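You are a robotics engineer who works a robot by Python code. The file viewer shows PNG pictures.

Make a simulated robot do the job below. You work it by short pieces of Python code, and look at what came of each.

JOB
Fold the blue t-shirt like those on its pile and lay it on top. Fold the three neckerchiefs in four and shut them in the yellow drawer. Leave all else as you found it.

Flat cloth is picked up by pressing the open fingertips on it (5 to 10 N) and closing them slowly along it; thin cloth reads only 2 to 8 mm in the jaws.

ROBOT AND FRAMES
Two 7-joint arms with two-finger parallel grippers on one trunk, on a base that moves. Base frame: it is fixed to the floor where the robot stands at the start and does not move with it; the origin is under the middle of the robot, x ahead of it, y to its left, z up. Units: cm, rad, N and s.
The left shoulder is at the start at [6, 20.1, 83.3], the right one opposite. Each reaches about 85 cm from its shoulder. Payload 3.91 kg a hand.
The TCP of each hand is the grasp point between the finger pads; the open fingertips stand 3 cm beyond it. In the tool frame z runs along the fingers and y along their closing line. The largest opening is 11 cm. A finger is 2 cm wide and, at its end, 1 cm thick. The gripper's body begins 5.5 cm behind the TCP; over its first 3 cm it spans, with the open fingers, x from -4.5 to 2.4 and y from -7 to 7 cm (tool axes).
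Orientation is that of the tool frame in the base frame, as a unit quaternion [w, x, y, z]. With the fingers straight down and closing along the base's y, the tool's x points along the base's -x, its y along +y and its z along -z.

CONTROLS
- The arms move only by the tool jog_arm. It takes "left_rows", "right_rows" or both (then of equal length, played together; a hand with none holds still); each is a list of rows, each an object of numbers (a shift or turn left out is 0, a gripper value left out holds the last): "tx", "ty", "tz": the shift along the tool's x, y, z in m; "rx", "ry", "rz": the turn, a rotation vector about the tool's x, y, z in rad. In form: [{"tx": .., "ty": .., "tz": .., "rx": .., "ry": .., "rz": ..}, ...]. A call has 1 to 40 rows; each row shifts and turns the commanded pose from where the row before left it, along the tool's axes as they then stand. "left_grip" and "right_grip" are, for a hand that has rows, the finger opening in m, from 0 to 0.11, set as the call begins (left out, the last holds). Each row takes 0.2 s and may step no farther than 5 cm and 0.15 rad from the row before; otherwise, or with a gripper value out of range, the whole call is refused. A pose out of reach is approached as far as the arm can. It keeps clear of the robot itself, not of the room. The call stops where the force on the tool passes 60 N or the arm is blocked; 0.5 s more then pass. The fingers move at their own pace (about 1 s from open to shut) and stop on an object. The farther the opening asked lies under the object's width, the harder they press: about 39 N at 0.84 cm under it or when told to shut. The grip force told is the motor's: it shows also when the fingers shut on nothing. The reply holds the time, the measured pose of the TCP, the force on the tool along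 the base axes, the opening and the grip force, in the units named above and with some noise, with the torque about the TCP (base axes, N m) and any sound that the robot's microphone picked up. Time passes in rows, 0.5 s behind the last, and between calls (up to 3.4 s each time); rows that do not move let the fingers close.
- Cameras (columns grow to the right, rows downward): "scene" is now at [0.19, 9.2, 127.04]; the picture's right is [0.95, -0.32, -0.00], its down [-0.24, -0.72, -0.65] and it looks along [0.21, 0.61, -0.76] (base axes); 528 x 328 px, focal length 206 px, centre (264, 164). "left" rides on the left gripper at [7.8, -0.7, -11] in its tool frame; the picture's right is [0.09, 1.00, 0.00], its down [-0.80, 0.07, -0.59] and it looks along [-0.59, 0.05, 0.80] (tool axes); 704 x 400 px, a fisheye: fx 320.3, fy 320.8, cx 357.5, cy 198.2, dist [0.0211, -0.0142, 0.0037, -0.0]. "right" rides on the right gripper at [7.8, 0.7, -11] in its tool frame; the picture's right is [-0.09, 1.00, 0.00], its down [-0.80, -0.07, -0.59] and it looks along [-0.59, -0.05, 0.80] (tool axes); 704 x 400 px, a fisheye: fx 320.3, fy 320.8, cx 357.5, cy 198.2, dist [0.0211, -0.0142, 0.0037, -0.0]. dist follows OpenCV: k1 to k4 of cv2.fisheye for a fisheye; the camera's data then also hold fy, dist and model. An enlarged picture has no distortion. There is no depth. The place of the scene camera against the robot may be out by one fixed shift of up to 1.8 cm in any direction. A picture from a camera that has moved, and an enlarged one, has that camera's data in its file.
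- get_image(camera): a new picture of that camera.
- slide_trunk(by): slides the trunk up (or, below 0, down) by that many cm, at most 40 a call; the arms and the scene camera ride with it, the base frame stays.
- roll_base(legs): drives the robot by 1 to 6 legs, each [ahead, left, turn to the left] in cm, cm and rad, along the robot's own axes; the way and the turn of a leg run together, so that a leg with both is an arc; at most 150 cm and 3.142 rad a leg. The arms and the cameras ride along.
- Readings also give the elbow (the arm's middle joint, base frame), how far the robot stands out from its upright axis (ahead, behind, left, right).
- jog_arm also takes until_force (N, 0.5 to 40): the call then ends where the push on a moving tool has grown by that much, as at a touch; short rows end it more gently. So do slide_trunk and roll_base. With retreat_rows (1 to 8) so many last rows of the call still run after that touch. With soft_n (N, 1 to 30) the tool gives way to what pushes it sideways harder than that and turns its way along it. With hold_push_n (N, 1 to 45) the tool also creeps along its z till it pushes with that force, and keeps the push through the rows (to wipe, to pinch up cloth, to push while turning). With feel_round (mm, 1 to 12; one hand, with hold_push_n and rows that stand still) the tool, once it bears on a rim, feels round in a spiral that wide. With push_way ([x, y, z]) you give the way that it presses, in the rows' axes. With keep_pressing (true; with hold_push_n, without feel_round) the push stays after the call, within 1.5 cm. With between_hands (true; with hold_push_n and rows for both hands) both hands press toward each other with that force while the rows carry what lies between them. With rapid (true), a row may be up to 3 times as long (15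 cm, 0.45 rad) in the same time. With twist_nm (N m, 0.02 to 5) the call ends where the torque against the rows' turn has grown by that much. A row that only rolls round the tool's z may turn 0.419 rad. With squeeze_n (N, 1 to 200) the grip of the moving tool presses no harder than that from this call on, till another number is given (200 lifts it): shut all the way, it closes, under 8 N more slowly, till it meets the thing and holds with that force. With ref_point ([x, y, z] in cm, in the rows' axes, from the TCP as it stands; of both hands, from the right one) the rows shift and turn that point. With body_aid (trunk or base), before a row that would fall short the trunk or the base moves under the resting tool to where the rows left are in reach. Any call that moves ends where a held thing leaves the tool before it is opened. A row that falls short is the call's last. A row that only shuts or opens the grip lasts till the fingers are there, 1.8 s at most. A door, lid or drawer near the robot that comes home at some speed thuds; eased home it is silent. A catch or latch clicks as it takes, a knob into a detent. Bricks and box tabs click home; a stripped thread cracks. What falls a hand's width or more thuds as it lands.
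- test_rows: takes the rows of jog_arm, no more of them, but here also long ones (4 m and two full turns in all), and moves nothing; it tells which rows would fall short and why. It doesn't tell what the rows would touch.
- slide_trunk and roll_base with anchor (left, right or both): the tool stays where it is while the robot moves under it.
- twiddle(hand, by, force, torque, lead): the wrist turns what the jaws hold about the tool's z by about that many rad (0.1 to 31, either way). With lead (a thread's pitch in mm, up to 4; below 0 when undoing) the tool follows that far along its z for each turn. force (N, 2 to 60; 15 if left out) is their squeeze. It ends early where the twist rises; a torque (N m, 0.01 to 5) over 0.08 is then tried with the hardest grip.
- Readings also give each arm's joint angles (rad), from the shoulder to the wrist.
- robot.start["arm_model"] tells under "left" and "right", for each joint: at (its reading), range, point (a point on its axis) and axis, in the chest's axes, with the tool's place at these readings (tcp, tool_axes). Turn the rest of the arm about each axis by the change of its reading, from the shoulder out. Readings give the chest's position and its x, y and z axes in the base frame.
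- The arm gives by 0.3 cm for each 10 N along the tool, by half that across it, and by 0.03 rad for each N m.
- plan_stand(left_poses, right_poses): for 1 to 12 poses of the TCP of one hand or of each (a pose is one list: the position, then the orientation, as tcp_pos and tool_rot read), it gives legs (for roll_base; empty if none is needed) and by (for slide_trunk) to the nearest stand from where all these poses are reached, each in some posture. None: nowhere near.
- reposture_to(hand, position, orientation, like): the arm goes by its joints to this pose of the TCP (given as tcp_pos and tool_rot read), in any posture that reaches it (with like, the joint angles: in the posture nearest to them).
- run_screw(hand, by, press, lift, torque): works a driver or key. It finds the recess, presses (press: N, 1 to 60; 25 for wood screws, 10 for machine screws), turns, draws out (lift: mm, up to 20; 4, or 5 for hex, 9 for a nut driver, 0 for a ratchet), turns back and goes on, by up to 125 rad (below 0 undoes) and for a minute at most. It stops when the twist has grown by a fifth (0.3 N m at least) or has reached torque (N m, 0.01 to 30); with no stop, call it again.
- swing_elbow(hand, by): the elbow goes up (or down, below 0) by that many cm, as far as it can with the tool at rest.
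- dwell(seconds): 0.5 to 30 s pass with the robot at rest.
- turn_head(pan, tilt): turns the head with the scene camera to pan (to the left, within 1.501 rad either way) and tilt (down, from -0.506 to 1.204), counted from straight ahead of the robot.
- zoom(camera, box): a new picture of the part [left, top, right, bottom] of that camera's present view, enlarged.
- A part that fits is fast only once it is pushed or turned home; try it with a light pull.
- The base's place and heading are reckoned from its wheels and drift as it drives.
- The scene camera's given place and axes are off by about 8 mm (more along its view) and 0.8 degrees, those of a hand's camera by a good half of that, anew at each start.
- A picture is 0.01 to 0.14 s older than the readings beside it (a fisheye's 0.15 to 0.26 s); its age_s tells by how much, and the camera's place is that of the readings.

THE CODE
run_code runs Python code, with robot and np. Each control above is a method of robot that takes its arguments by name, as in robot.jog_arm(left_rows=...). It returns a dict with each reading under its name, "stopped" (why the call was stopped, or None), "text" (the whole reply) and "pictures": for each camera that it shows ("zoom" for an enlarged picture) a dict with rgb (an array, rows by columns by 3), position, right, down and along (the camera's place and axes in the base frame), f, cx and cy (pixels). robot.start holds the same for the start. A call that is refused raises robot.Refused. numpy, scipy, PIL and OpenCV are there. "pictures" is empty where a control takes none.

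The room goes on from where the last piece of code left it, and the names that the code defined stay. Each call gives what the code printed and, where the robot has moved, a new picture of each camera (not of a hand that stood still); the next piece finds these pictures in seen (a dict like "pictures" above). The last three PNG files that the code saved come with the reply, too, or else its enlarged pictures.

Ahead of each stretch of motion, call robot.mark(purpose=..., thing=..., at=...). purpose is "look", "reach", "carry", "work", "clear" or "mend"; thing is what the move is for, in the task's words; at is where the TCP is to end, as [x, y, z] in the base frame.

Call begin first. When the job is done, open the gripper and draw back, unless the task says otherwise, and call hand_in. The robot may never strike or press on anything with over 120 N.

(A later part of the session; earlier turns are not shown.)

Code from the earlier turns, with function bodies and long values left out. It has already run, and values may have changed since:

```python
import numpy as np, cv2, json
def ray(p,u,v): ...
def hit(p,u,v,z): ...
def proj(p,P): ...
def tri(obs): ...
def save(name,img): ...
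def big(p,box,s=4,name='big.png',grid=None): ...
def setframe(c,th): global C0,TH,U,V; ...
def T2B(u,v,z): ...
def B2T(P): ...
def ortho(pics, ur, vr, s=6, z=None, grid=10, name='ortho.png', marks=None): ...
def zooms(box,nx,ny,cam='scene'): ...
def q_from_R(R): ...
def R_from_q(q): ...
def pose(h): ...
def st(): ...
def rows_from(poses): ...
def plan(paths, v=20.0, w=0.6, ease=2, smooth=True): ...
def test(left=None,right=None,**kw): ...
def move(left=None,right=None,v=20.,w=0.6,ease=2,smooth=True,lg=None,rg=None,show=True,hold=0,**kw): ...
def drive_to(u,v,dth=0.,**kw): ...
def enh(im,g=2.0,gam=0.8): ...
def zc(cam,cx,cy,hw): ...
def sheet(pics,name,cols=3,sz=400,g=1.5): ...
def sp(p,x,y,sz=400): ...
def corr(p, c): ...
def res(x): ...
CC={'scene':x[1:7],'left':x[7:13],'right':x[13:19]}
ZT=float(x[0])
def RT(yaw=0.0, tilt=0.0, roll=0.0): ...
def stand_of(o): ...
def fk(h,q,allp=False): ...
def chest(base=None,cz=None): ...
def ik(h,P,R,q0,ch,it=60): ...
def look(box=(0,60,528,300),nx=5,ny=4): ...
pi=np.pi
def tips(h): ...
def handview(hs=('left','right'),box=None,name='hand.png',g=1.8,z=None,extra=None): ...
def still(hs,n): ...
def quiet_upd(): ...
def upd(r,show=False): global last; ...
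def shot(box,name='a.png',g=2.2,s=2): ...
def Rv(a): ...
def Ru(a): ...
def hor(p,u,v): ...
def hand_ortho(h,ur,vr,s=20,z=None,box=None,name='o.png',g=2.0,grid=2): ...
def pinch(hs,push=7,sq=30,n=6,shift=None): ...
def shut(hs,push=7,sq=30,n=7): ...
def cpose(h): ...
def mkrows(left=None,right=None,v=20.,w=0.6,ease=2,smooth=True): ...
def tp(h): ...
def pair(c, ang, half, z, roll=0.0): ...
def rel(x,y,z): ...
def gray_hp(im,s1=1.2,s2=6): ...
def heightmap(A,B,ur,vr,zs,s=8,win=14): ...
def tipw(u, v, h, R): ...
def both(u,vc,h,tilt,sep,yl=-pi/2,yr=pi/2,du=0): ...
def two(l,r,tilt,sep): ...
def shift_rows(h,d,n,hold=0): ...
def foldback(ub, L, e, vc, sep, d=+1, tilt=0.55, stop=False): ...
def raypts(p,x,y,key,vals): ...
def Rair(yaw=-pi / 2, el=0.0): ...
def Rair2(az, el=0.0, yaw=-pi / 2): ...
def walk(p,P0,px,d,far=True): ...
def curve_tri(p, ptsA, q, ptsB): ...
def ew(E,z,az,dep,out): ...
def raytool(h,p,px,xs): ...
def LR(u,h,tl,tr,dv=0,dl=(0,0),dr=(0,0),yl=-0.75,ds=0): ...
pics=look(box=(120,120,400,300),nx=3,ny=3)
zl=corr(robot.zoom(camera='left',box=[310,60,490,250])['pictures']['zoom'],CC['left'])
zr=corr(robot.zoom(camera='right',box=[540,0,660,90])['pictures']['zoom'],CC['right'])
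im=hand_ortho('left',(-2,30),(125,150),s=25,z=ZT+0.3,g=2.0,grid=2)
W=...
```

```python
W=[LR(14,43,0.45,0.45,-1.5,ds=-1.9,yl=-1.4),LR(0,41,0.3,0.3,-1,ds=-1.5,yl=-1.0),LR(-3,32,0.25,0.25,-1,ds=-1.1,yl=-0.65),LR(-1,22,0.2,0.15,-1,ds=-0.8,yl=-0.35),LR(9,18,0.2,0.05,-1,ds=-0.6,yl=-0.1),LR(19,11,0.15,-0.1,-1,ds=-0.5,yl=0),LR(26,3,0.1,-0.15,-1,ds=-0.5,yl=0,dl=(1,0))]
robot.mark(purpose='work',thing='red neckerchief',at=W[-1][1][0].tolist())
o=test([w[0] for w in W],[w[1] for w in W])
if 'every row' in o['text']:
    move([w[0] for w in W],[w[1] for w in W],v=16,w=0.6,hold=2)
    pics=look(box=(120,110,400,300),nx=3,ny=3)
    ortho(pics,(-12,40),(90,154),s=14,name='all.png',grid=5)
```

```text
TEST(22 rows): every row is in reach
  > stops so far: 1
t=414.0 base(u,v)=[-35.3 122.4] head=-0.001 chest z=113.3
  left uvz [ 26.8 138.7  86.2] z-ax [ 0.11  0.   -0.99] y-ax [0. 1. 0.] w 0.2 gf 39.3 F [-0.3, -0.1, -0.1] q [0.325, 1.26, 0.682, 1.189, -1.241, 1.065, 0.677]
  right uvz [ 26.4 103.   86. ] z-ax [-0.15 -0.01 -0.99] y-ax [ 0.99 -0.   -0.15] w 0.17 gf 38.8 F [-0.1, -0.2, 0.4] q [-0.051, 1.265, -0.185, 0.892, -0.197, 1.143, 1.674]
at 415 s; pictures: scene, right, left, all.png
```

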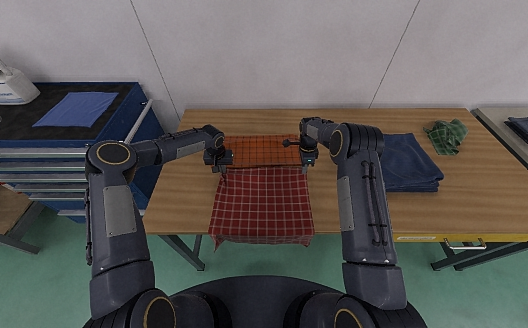

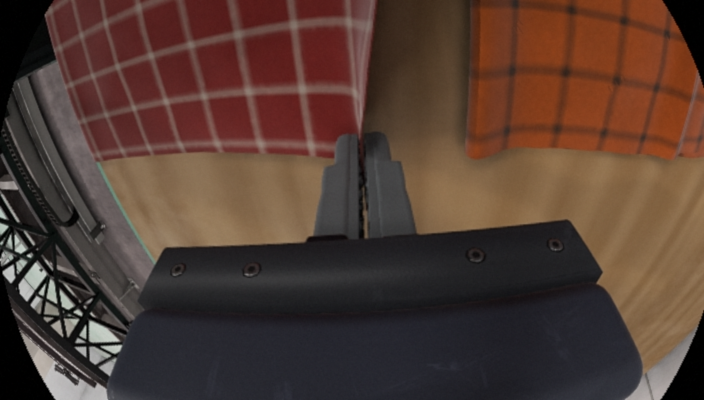

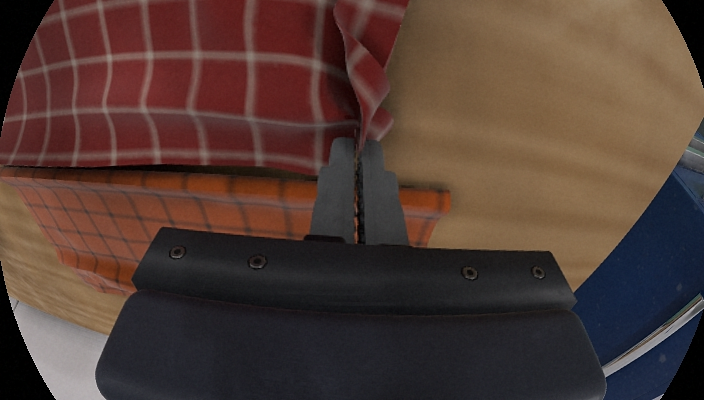

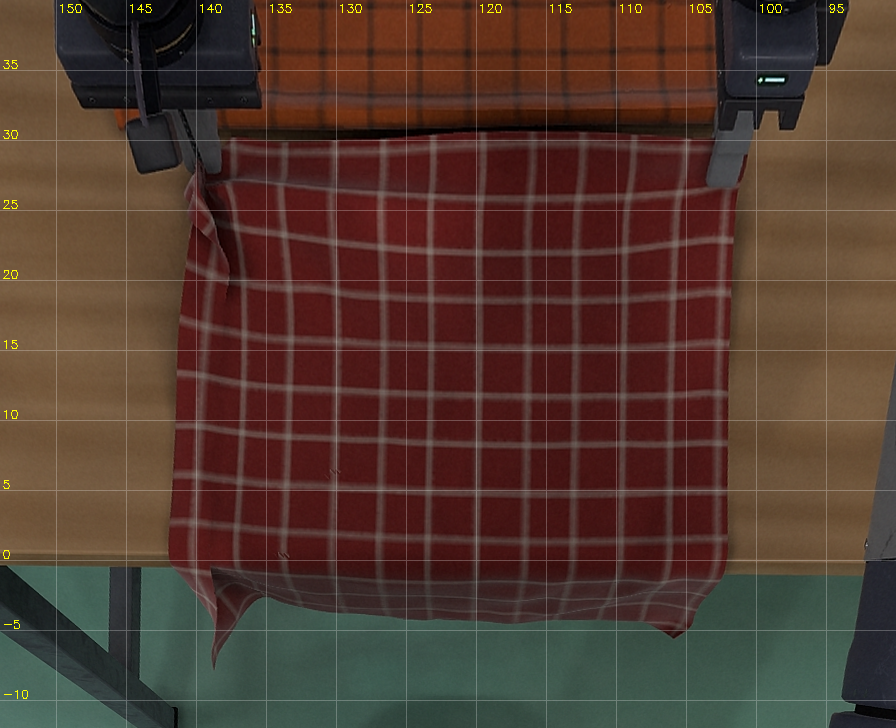

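```python
L=[tipw(27.6,138.8,0.45,RT(0,0.05))]; Rr=[tipw(26.6,103.0,0.5,Rv(-0.15)@RT(-pi/2))]
move(L,Rr,v=6,show=False)
upd(robot.jog_arm(left_rows=[{'tx':0.0}]*3,hold_push_n=4))
rows=shift_rows('left',2.7*V,3,hold=2)
upd(robot.jog_arm(left_rows=rows,left_grip=0.05,hold_push_n=4),show=True)
hv=handview(('left','right'),box=[230,0,490,260])
```

```text
> stops so far: 1
  > stops so far: 1
  > stops so far: 1
t=418.5 base(u,v)=[-35.3 122.4] head=-0.001 chest z=113.3
  left uvz [ 27.5 141.5  83.3] z-ax [ 0.05 -0.   -1.  ] y-ax [-0.01  1.   -0.  ] w 5.05 gf 0.2 F [-0.1, -0.4, 2.5] q [0.351, 1.328, 0.663, 1.066, -1.19, 1.093, 0.553]
  right uvz [ 27.1 103.   83.7] z-ax [-0.15  0.   -0.99] y-ax [ 0.99 -0.   -0.15] w 0.17 gf 39.4 F [0.5, 0.5, 2.9] q [-0.026, 1.337, -0.18, 0.812, -0.188, 1.147, 1.66]
at 419 s; pictures: scene, right, left, hand.png
```

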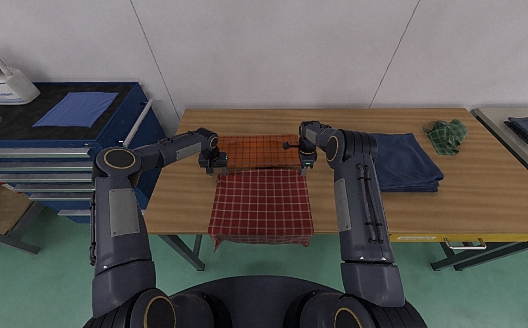

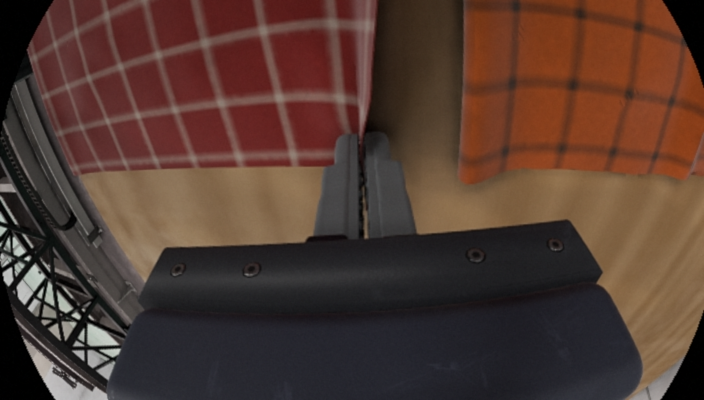

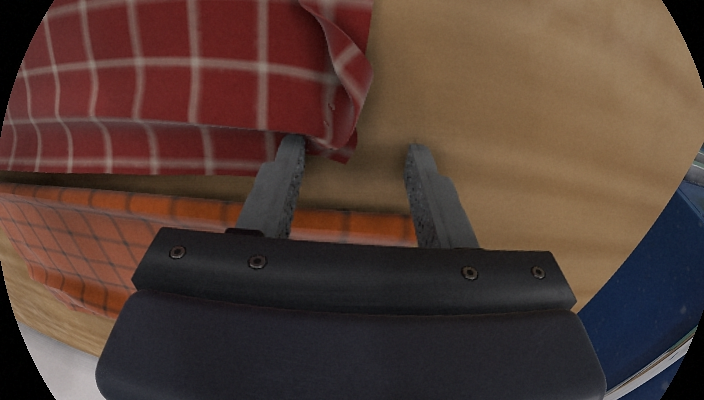

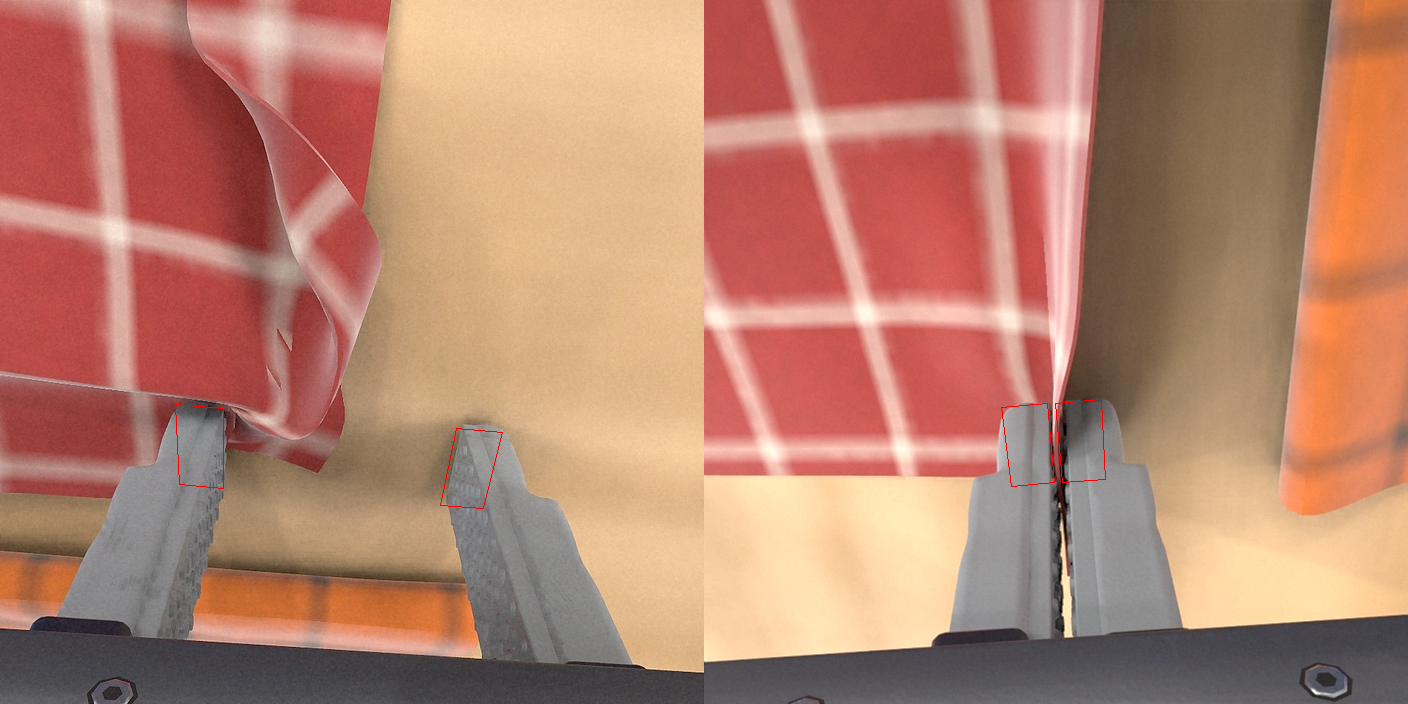

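```python
im=hand_ortho('left',(18,33),(132,147),s=50,z=ZT+0.2,box=[260,0,460,200],g=2.0,grid=1); save('red_o.png',im)
zs=shot([205,155,245,185],'red_s.png',g=2.4,s=2)
```

```text
at 419 s; pictures: red_o.png, red_s.png
```

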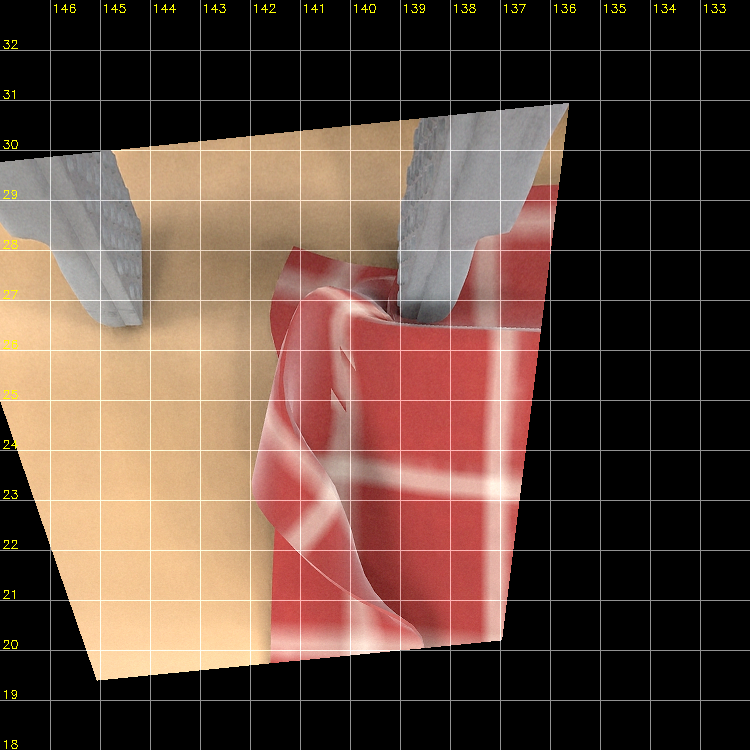

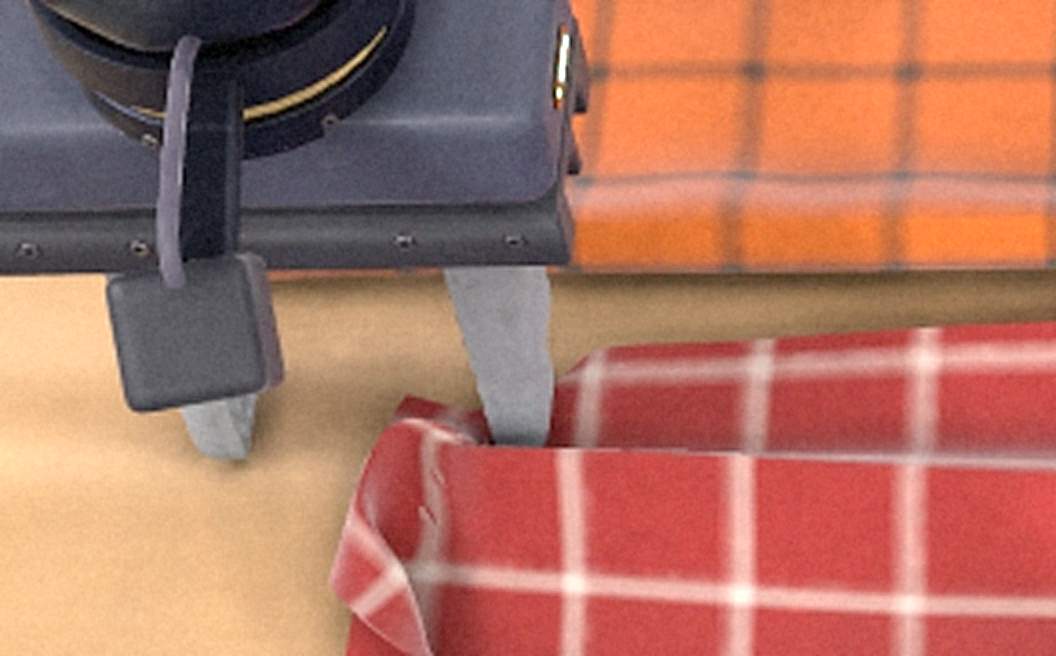

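```python
rows=shift_rows('left',2.3*U+0.9*V,6,hold=1)
upd(robot.jog_arm(left_rows=rows,hold_push_n=5),show=True)
hv=handview(('left',),box=[230,0,490,260])
zs=shot([200,150,260,195],'red_s.png',g=2.4,s=2)
```

```text
> stops so far: 1
t=420.2 base(u,v)=[-35.3 122.4] head=-0.001 chest z=113.3
  left uvz [ 29.7 142.2  83.2] z-ax [ 0.04 -0.01 -1.  ] y-ax [-0.01  1.   -0.01] w 5.12 gf 3.1 F [-0.1, -4.9, 4.3] q [0.326, 1.379, 0.675, 0.916, -1.157, 1.134, 0.452]
  right uvz [ 27.1 103.1  83.7] z-ax [-0.15  0.01 -0.99] y-ax [ 0.99 -0.   -0.15] w 0.17 gf 39.2 F [-0.7, 4.1, 2.8] q [-0.026, 1.339, -0.178, 0.81, -0.187, 1.148, 1.658]
at 421 s; pictures: scene, left, hand.png, red_s.png
```

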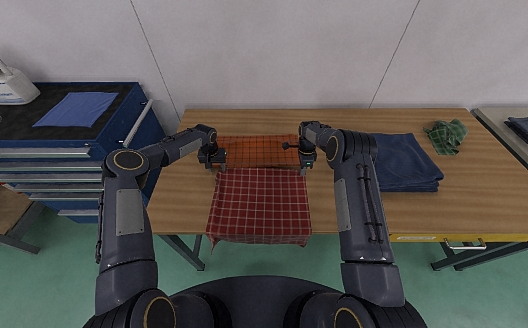

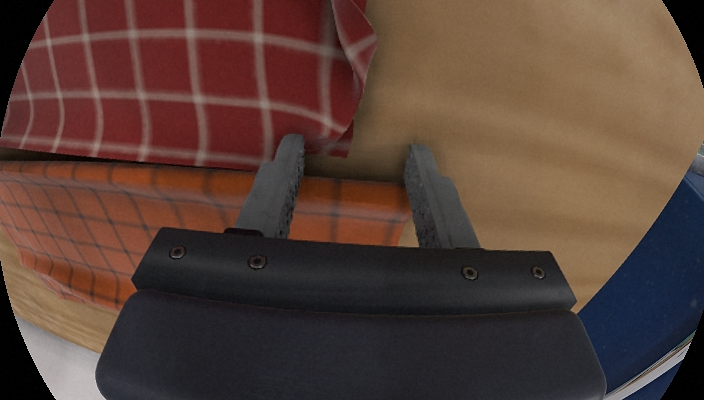

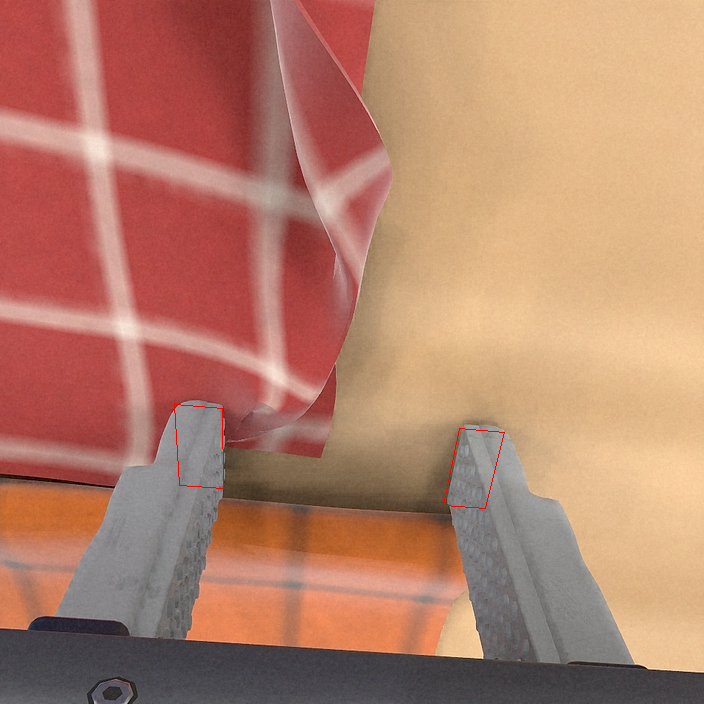

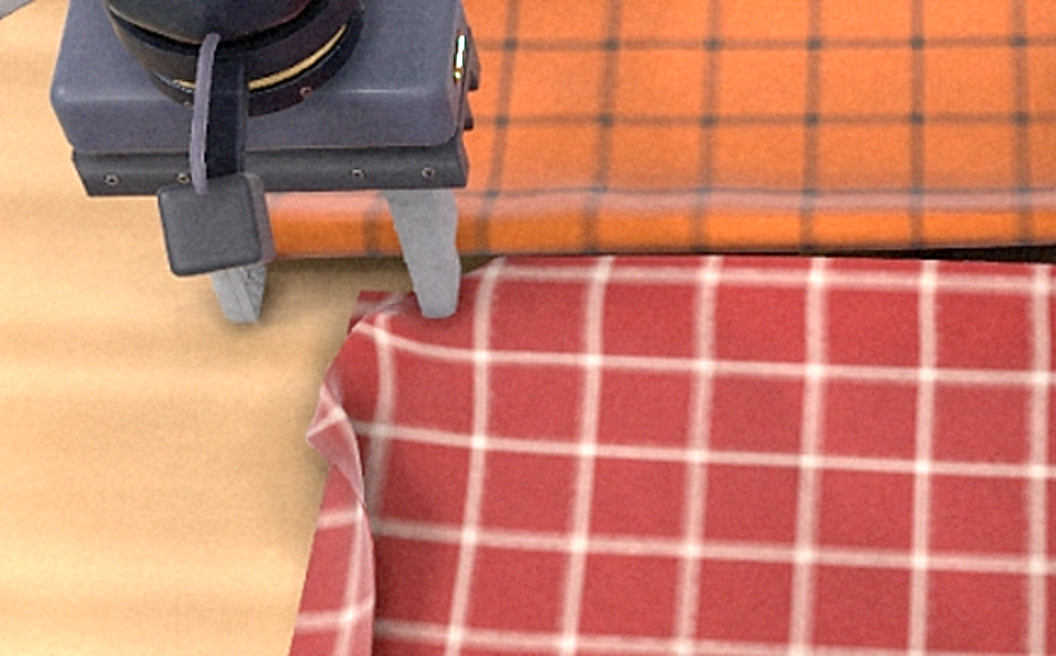

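```python
robot.mark(purpose='clear',thing='red neckerchief',at=T2B(20,103,90).tolist())
PL,RL=pose('left'); PR,RR=pose('right')
up=np.array([0,0,1.])
move([(PL+0.9*up,RL)],[(PR+0.5*up,RR)],v=4,rg=4,show=False,hold=1)
robot.mark(purpose='reach',thing='red neckerchief',at=T2B(9.5,103.5,83).tolist())
L=[tipw(28,142,5,RT(-0.15,0.03)),tipw(10,141.5,9,RT(-pi/2))]; Rr=[tipw(26.5,103,5,Rv(-0.1)@RT(-pi/2)),tipw(9,103,9,RT(-pi/2))]
o=test(L,Rr)
move(L,Rr,v=18,w=0.7,lg=5.5,rg=5.5)
pics=look(box=(120,110,400,300),nx=3,ny=3)
ortho(pics,(-12,40),(90,154),s=14,name='all.png',grid=5)
a=hand_ortho('left',(-4,34),(128,148),s=22,z=ZT+0.15,g=2.0,grid=2); b=hand_ortho('right',(-4,34),(96,116),s=22,z=ZT+0.15,g=2.0,grid=2); save('red_o.png',np.hstack([a,b]))
```

```text
> stops so far: 1
TEST(14 rows): every row is in reach
  > stops so far: 1
t=426.3 base(u,v)=[-35.3 122.4] head=-0.001 chest z=113.3
  left uvz [ 10.  141.4  92.1] z-ax [-0. -0. -1.] y-ax [ 1. -0. -0.] w 5.45 gf 0.1 F [0.0, 0.1, 0.0] q [0.62, 0.949, 0.89, 1.866, -1.267, 1.119, -0.62]
  right uvz [  9.  103.   92.2] z-ax [-0.   -0.01 -1.  ] y-ax [ 1.    0.01 -0.  ] w 5.47 gf 0.1 F [0.3, 0.2, 0.2] q [-0.239, 0.719, -0.29, 1.897, -0.307, 0.576, 1.84]
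at 426 s; pictures: scene, right, left, all.png, red_o.png
```

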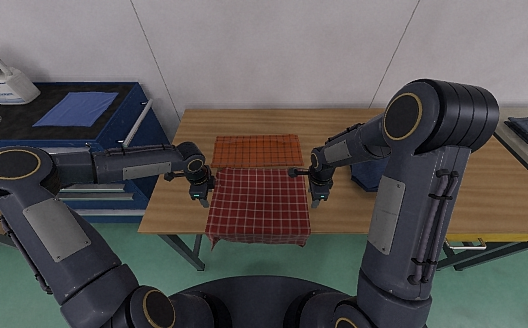

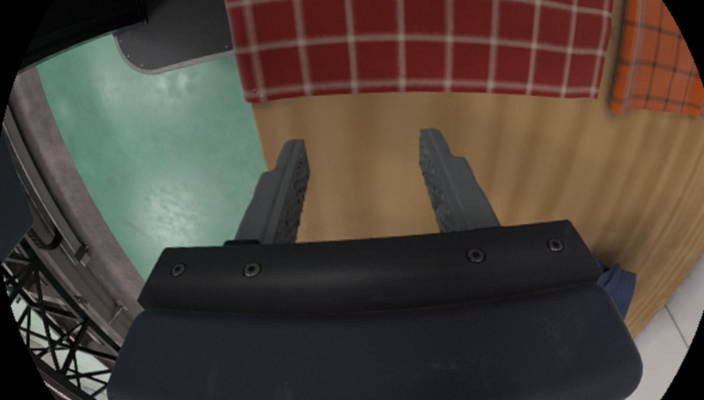

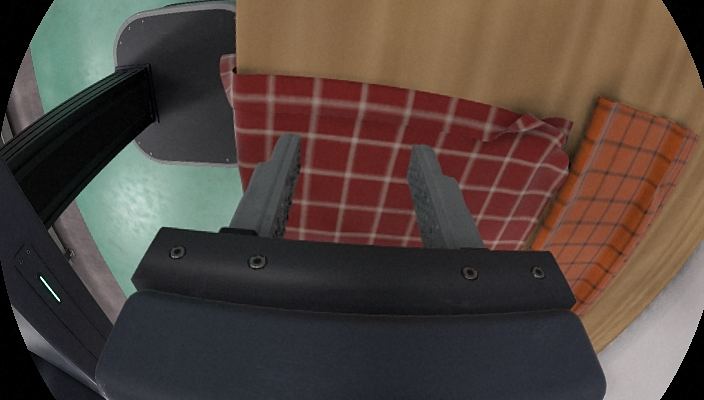

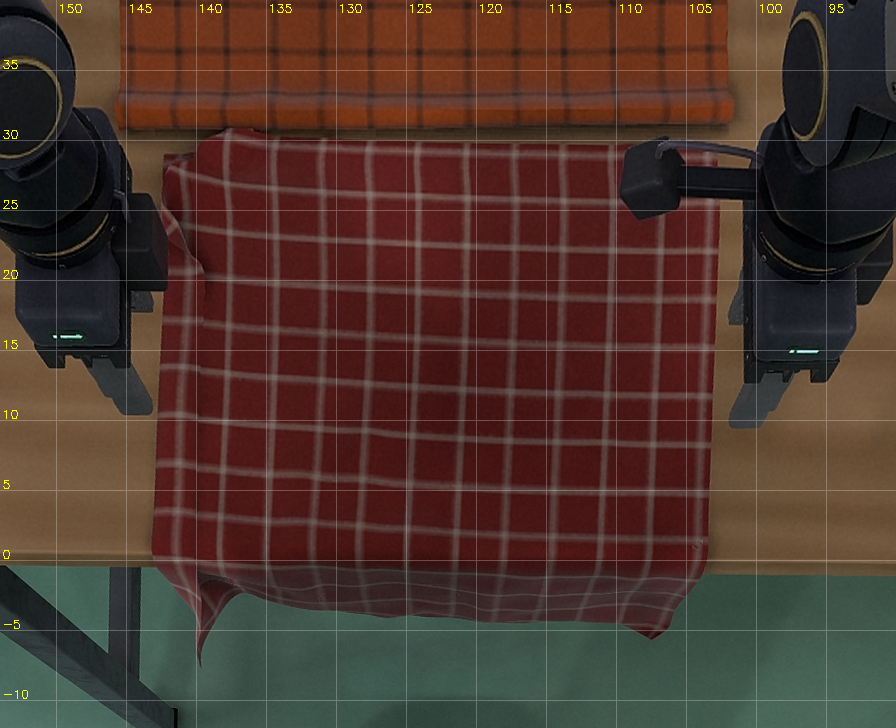

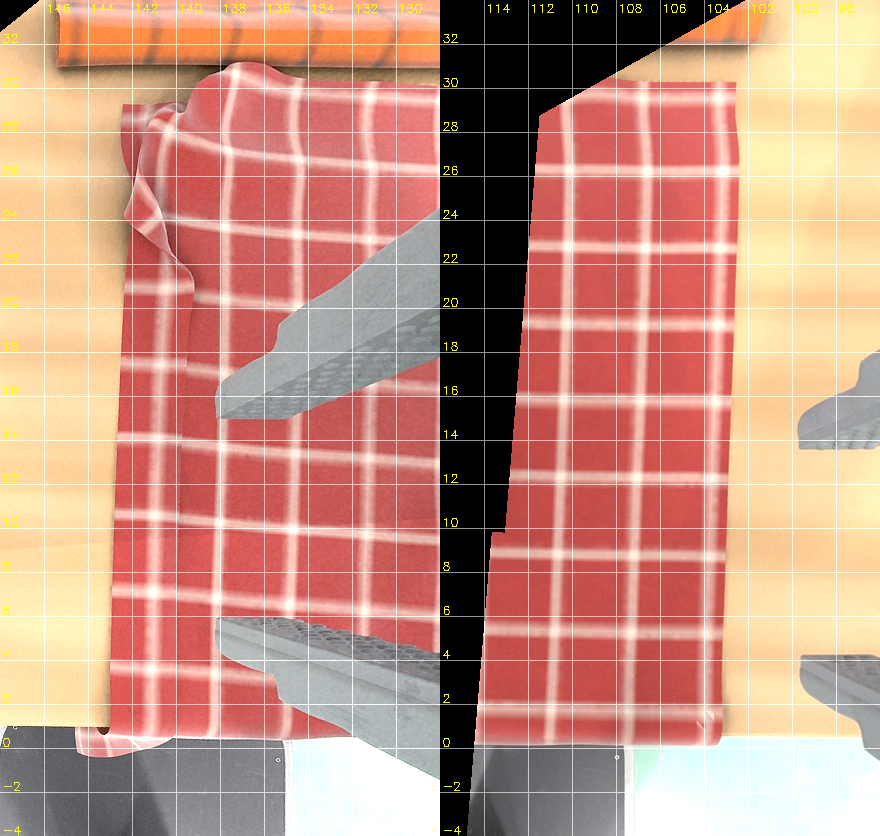

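```python
zs=shot([255,225,320,255],'red_s.png',g=2.4,s=2)
zs2=shot([198,222,248,258],'red_s2.png',g=2.4,s=2)
zl=corr(robot.zoom(camera='left',box=[440,70,600,200])['pictures']['zoom'],CC['left']); save('l1.png',enh(zl['rgb'],2.0))
```

```text
at 426 s; pictures: red_s.png, red_s2.png, l1.png
```

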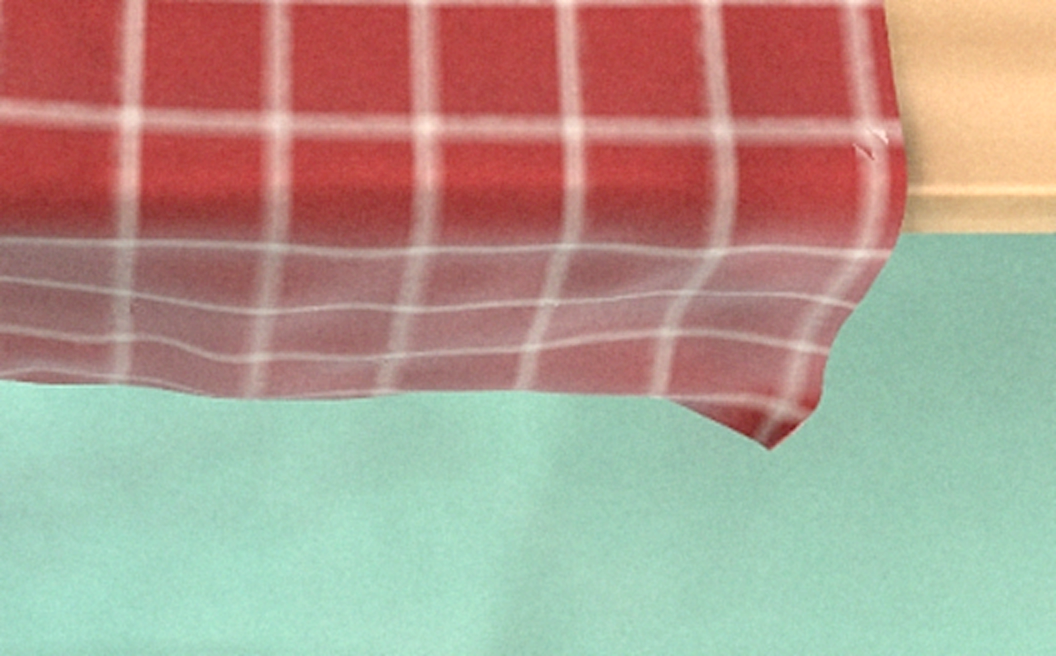

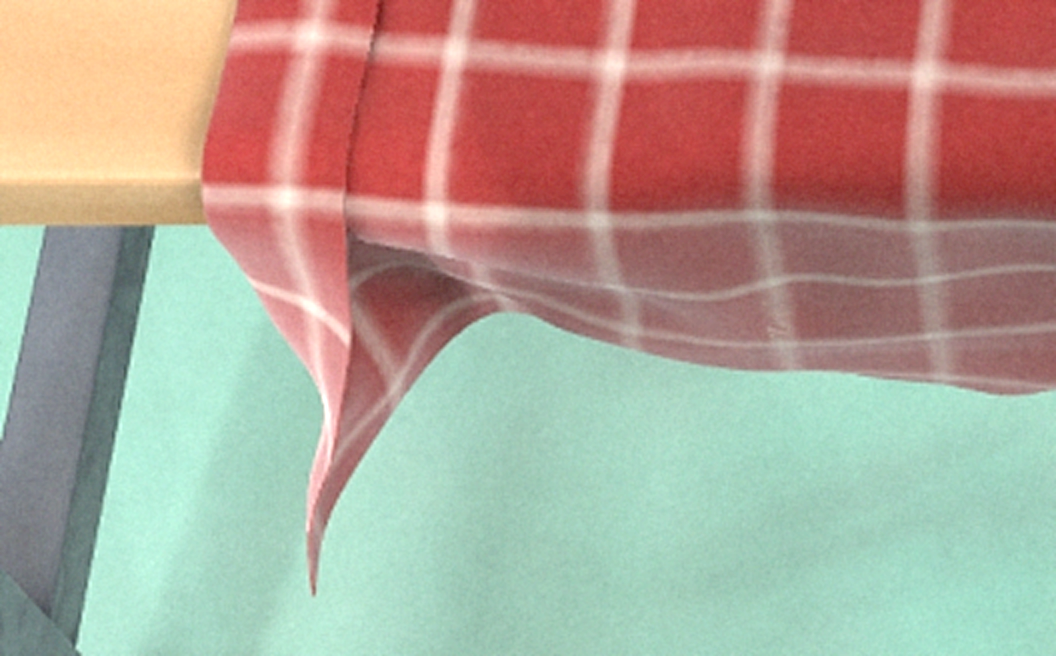

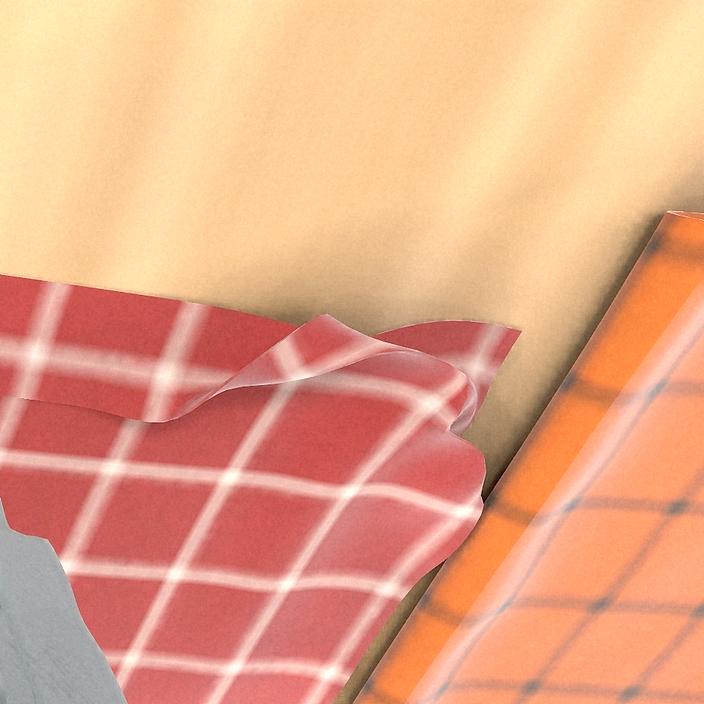

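```python
Rp=Rv(-0.25)@RT(-pi/2)
robot.mark(purpose='mend',thing='red neckerchief',at=tipw(0,143,0.5,Rp)[0].tolist())
L=[tipw(22,139.6,5,Rp),tipw(24.6,139.3,0.6,Rp)]; Rr=[tipw(8.5,104.3,4,RT(-pi/2)),tipw(8.5,104.4,0.3,RT(-pi/2))]
o=test(L,Rr)
move(L,Rr,v=12,lg=0.0,show=False)
upd(robot.jog_arm(right_rows=[{'tx':0.0}]*3,hold_push_n=7,keep_pressing=True),show=True)
hv=handview(('left','right'),box=[230,0,490,260],z=ZT+0.1)
```

```text
TEST(5 rows): every row is in reach
  > stops so far: 1
  > stops so far: 1
t=429.5 base(u,v)=[-35.3 122.4] head=-0.001 chest z=113.3
  left uvz [ 25.4 139.3  83.6] z-ax [-0.24 -0.   -0.97] y-ax [ 0.97 -0.   -0.24] w 0.0 gf 14.6 F [-0.1, 0.5, -0.1] q [0.276, 1.477, 0.796, 0.787, -1.147, 1.482, -1.141]
  right uvz [  8.5 104.3  83.1] z-ax [ 0.  0. -1.] y-ax [ 1. -0.  0.] w 5.47 gf 0.1 F [0.1, -0.6, 8.5] q [-0.206, 0.974, -0.307, 1.873, -0.291, 0.337, 1.874]
at 430 s; pictures: scene, right, left, hand.png
```

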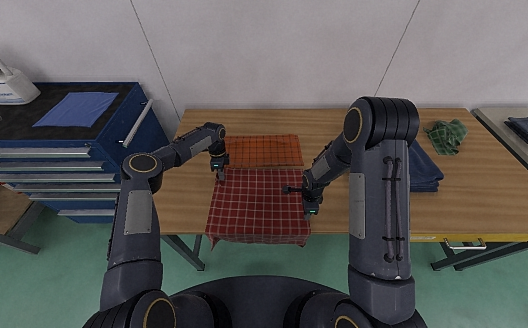

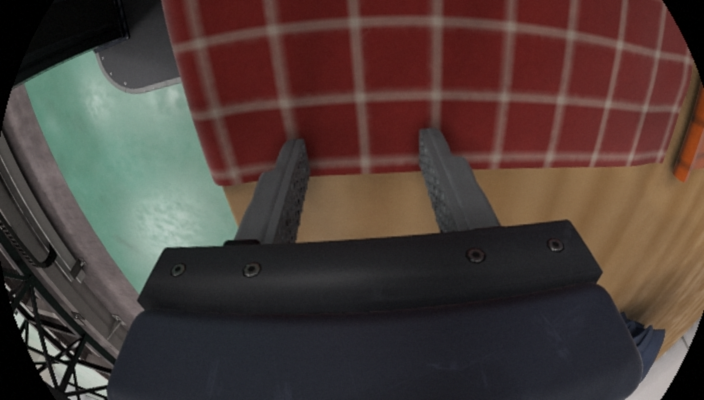

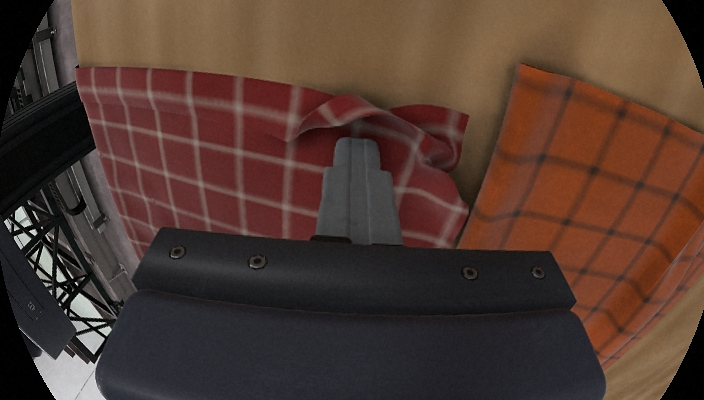

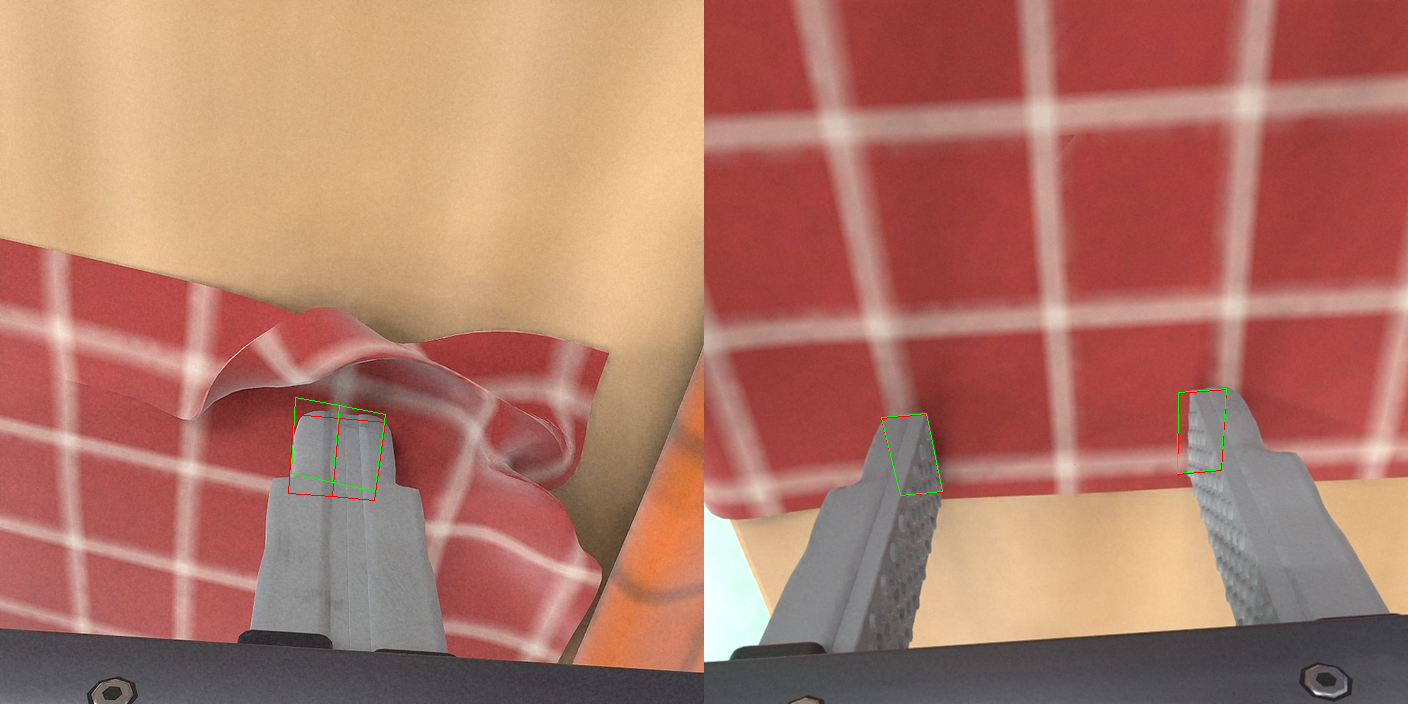

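```python
L=[tipw(24.2,142.6,0.55,Rp),tipw(20,142.8,0.55,Rp),tipw(12,143.1,0.55,Rp),tipw(4,143.5,0.55,Rp),tipw(-1.5,144,0.55,Rp),tipw(-2,146,2.5,Rp),tipw(3,146,7,RT(-pi/2))]
o=test(L)
move(L,v=7)
a=hand_ortho('left',(-6,34),(128,150),s=22,z=ZT+0.15,g=2.0,grid=2); save('red_o.png',a)
zs2=shot([190,160,260,258],'red_s2.png',g=2.4,s=2)
```

```text
TEST(11 rows): every row is in reach
  > stops so far: 1
t=435.9 base(u,v)=[-35.3 122.4] head=0.001 chest z=113.4
  left uvz [  3.  145.9  90.1] z-ax [-0. -0. -1.] y-ax [ 1. -0. -0.] w 0.0 gf 13.9 F [-0.5, 0.5, 0.0] q [0.827, 0.86, 0.881, 2.112, -1.37, 0.997, -0.583]
  right uvz [  8.5 104.4  83.1] z-ax [ 0.  0. -1.] y-ax [ 1. -0.  0.] w 5.47 gf 0.0 F [0.0, -1.3, 8.3] q [-0.206, 0.977, -0.307, 1.868, -0.29, 0.339, 1.873]
at 436 s; pictures: scene, left, red_o.png, red_s2.png
```

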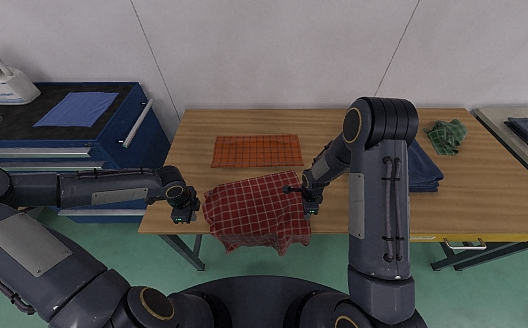

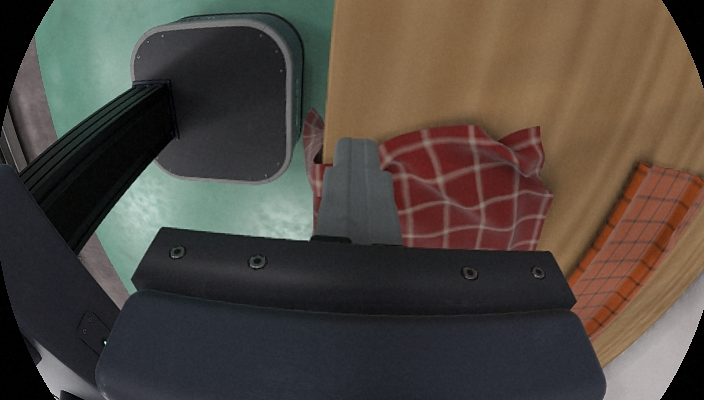

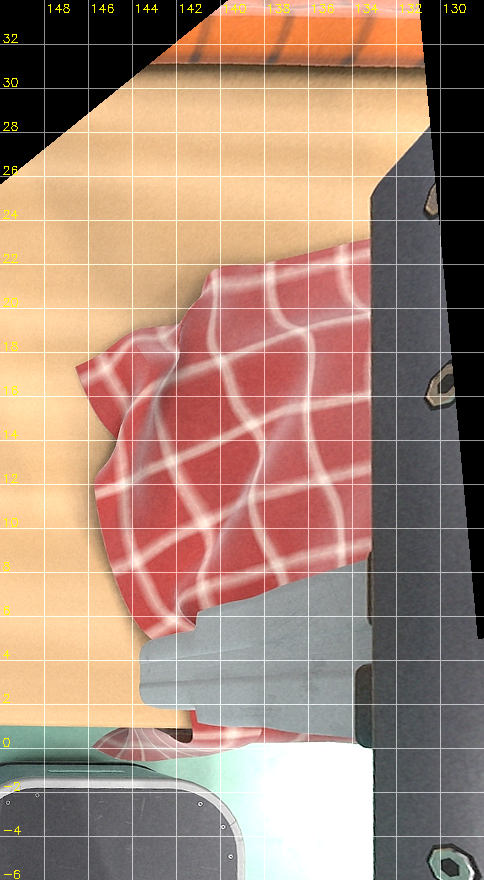

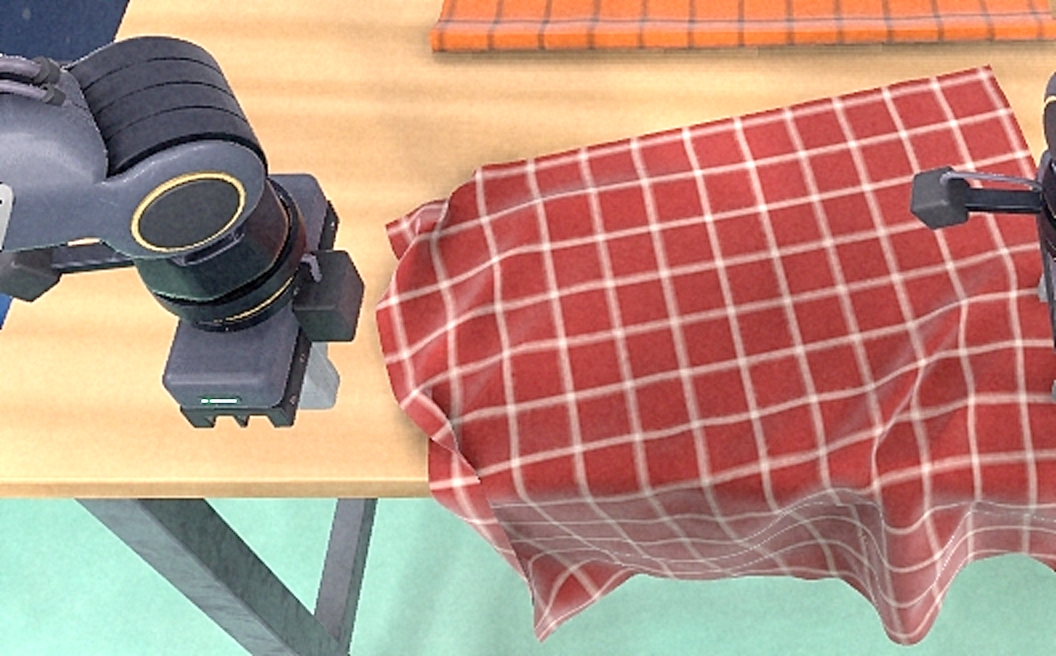

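```python
R0=RT(-pi/2)
robot.mark(purpose='mend',thing='red neckerchief',at=tipw(29,144.8,0,R0)[0].tolist())
move([tipw(15,145.5,4.5,R0),tipw(17.0,145.15,0.35,R0)],v=14,show=False)
upd(robot.jog_arm(left_rows=[{'tx':0.0}]*3,hold_push_n=6),show=True)
hv=handview(('left',),box=[260,30,460,230],z=ZT+0.1)
```

```text
> stops so far: 1
  > stops so far: 1
t=438.9 base(u,v)=[-35.3 122.4] head=0.001 chest z=113.3
  left uvz [ 17.  145.2  83.1] z-ax [ 0.    0.01 -1.  ] y-ax [ 1. -0.  0.] w 0.0 gf 14.3 F [-0.3, 1.2, 6.2] q [0.616, 1.203, 0.777, 1.534, -1.382, 1.079, -0.812]
  right uvz [  8.5 104.4  83.1] z-ax [ 0.  0. -1.] y-ax [ 1. -0.  0.] w 5.47 gf 0.1 F [0.1, -1.2, 8.0] q [-0.208, 0.976, -0.309, 1.869, -0.288, 0.339, 1.871]
at 439 s; pictures: scene, left, hand.png
```

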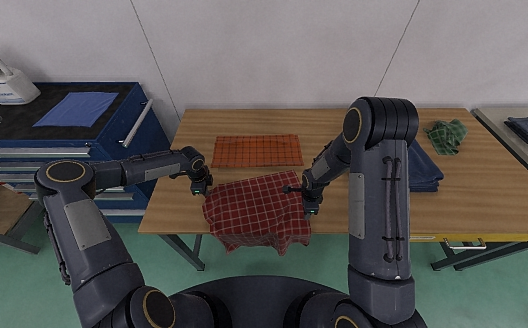

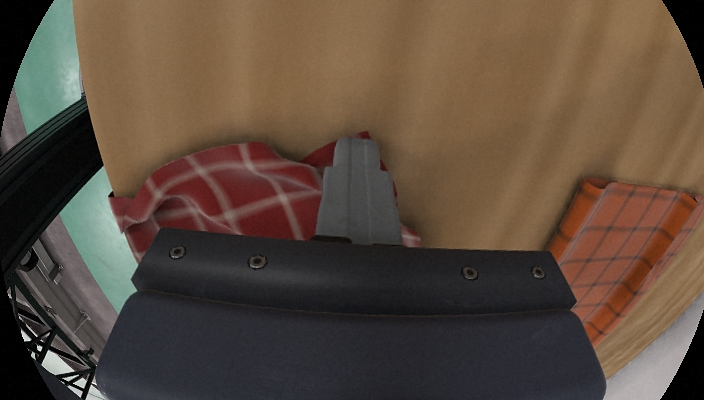

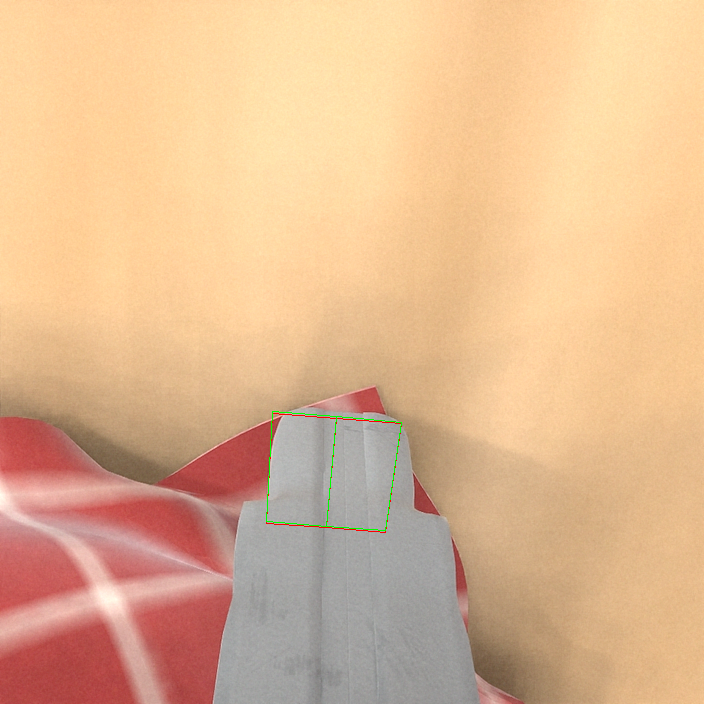

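```python
P,R=cpose('left'); z=B2T(P)[2]
L=[(T2B(20.3,146.8,z),R0),(T2B(25,146.0,z),R0),(T2B(29.3,144.7,z),R0)]
move(L,v=7,hold_push_n=6)
pics=look(box=(120,110,400,300),nx=3,ny=3)
ortho(pics,(-12,40),(90,154),s=14,name='all.png',grid=5)
a=hand_ortho('left',(-2,36),(128,150),s=22,z=ZT+0.15,g=2.0,grid=2); save('red_o.png',a)
```

```text
> stops so far: 1
t=441.8 base(u,v)=[-35.3 122.4] head=0.001 chest z=113.3
  left uvz [ 29.3 144.8  83.1] z-ax [-0.  0. -1.] y-ax [ 1. -0. -0.] w 0.0 gf 13.7 F [-2.3, 0.1, 6.9] q [0.386, 1.412, 0.784, 0.871, -1.243, 1.237, -1.173]
  right uvz [  8.5 104.4  83.1] z-ax [ 0.  0. -1.] y-ax [ 1. -0.  0.] w 5.47 gf 0.0 F [0.1, -0.6, 7.6] q [-0.208, 0.976, -0.309, 1.869, -0.286, 0.34, 1.869]
at 443 s; pictures: scene, left, all.png, red_o.png
```

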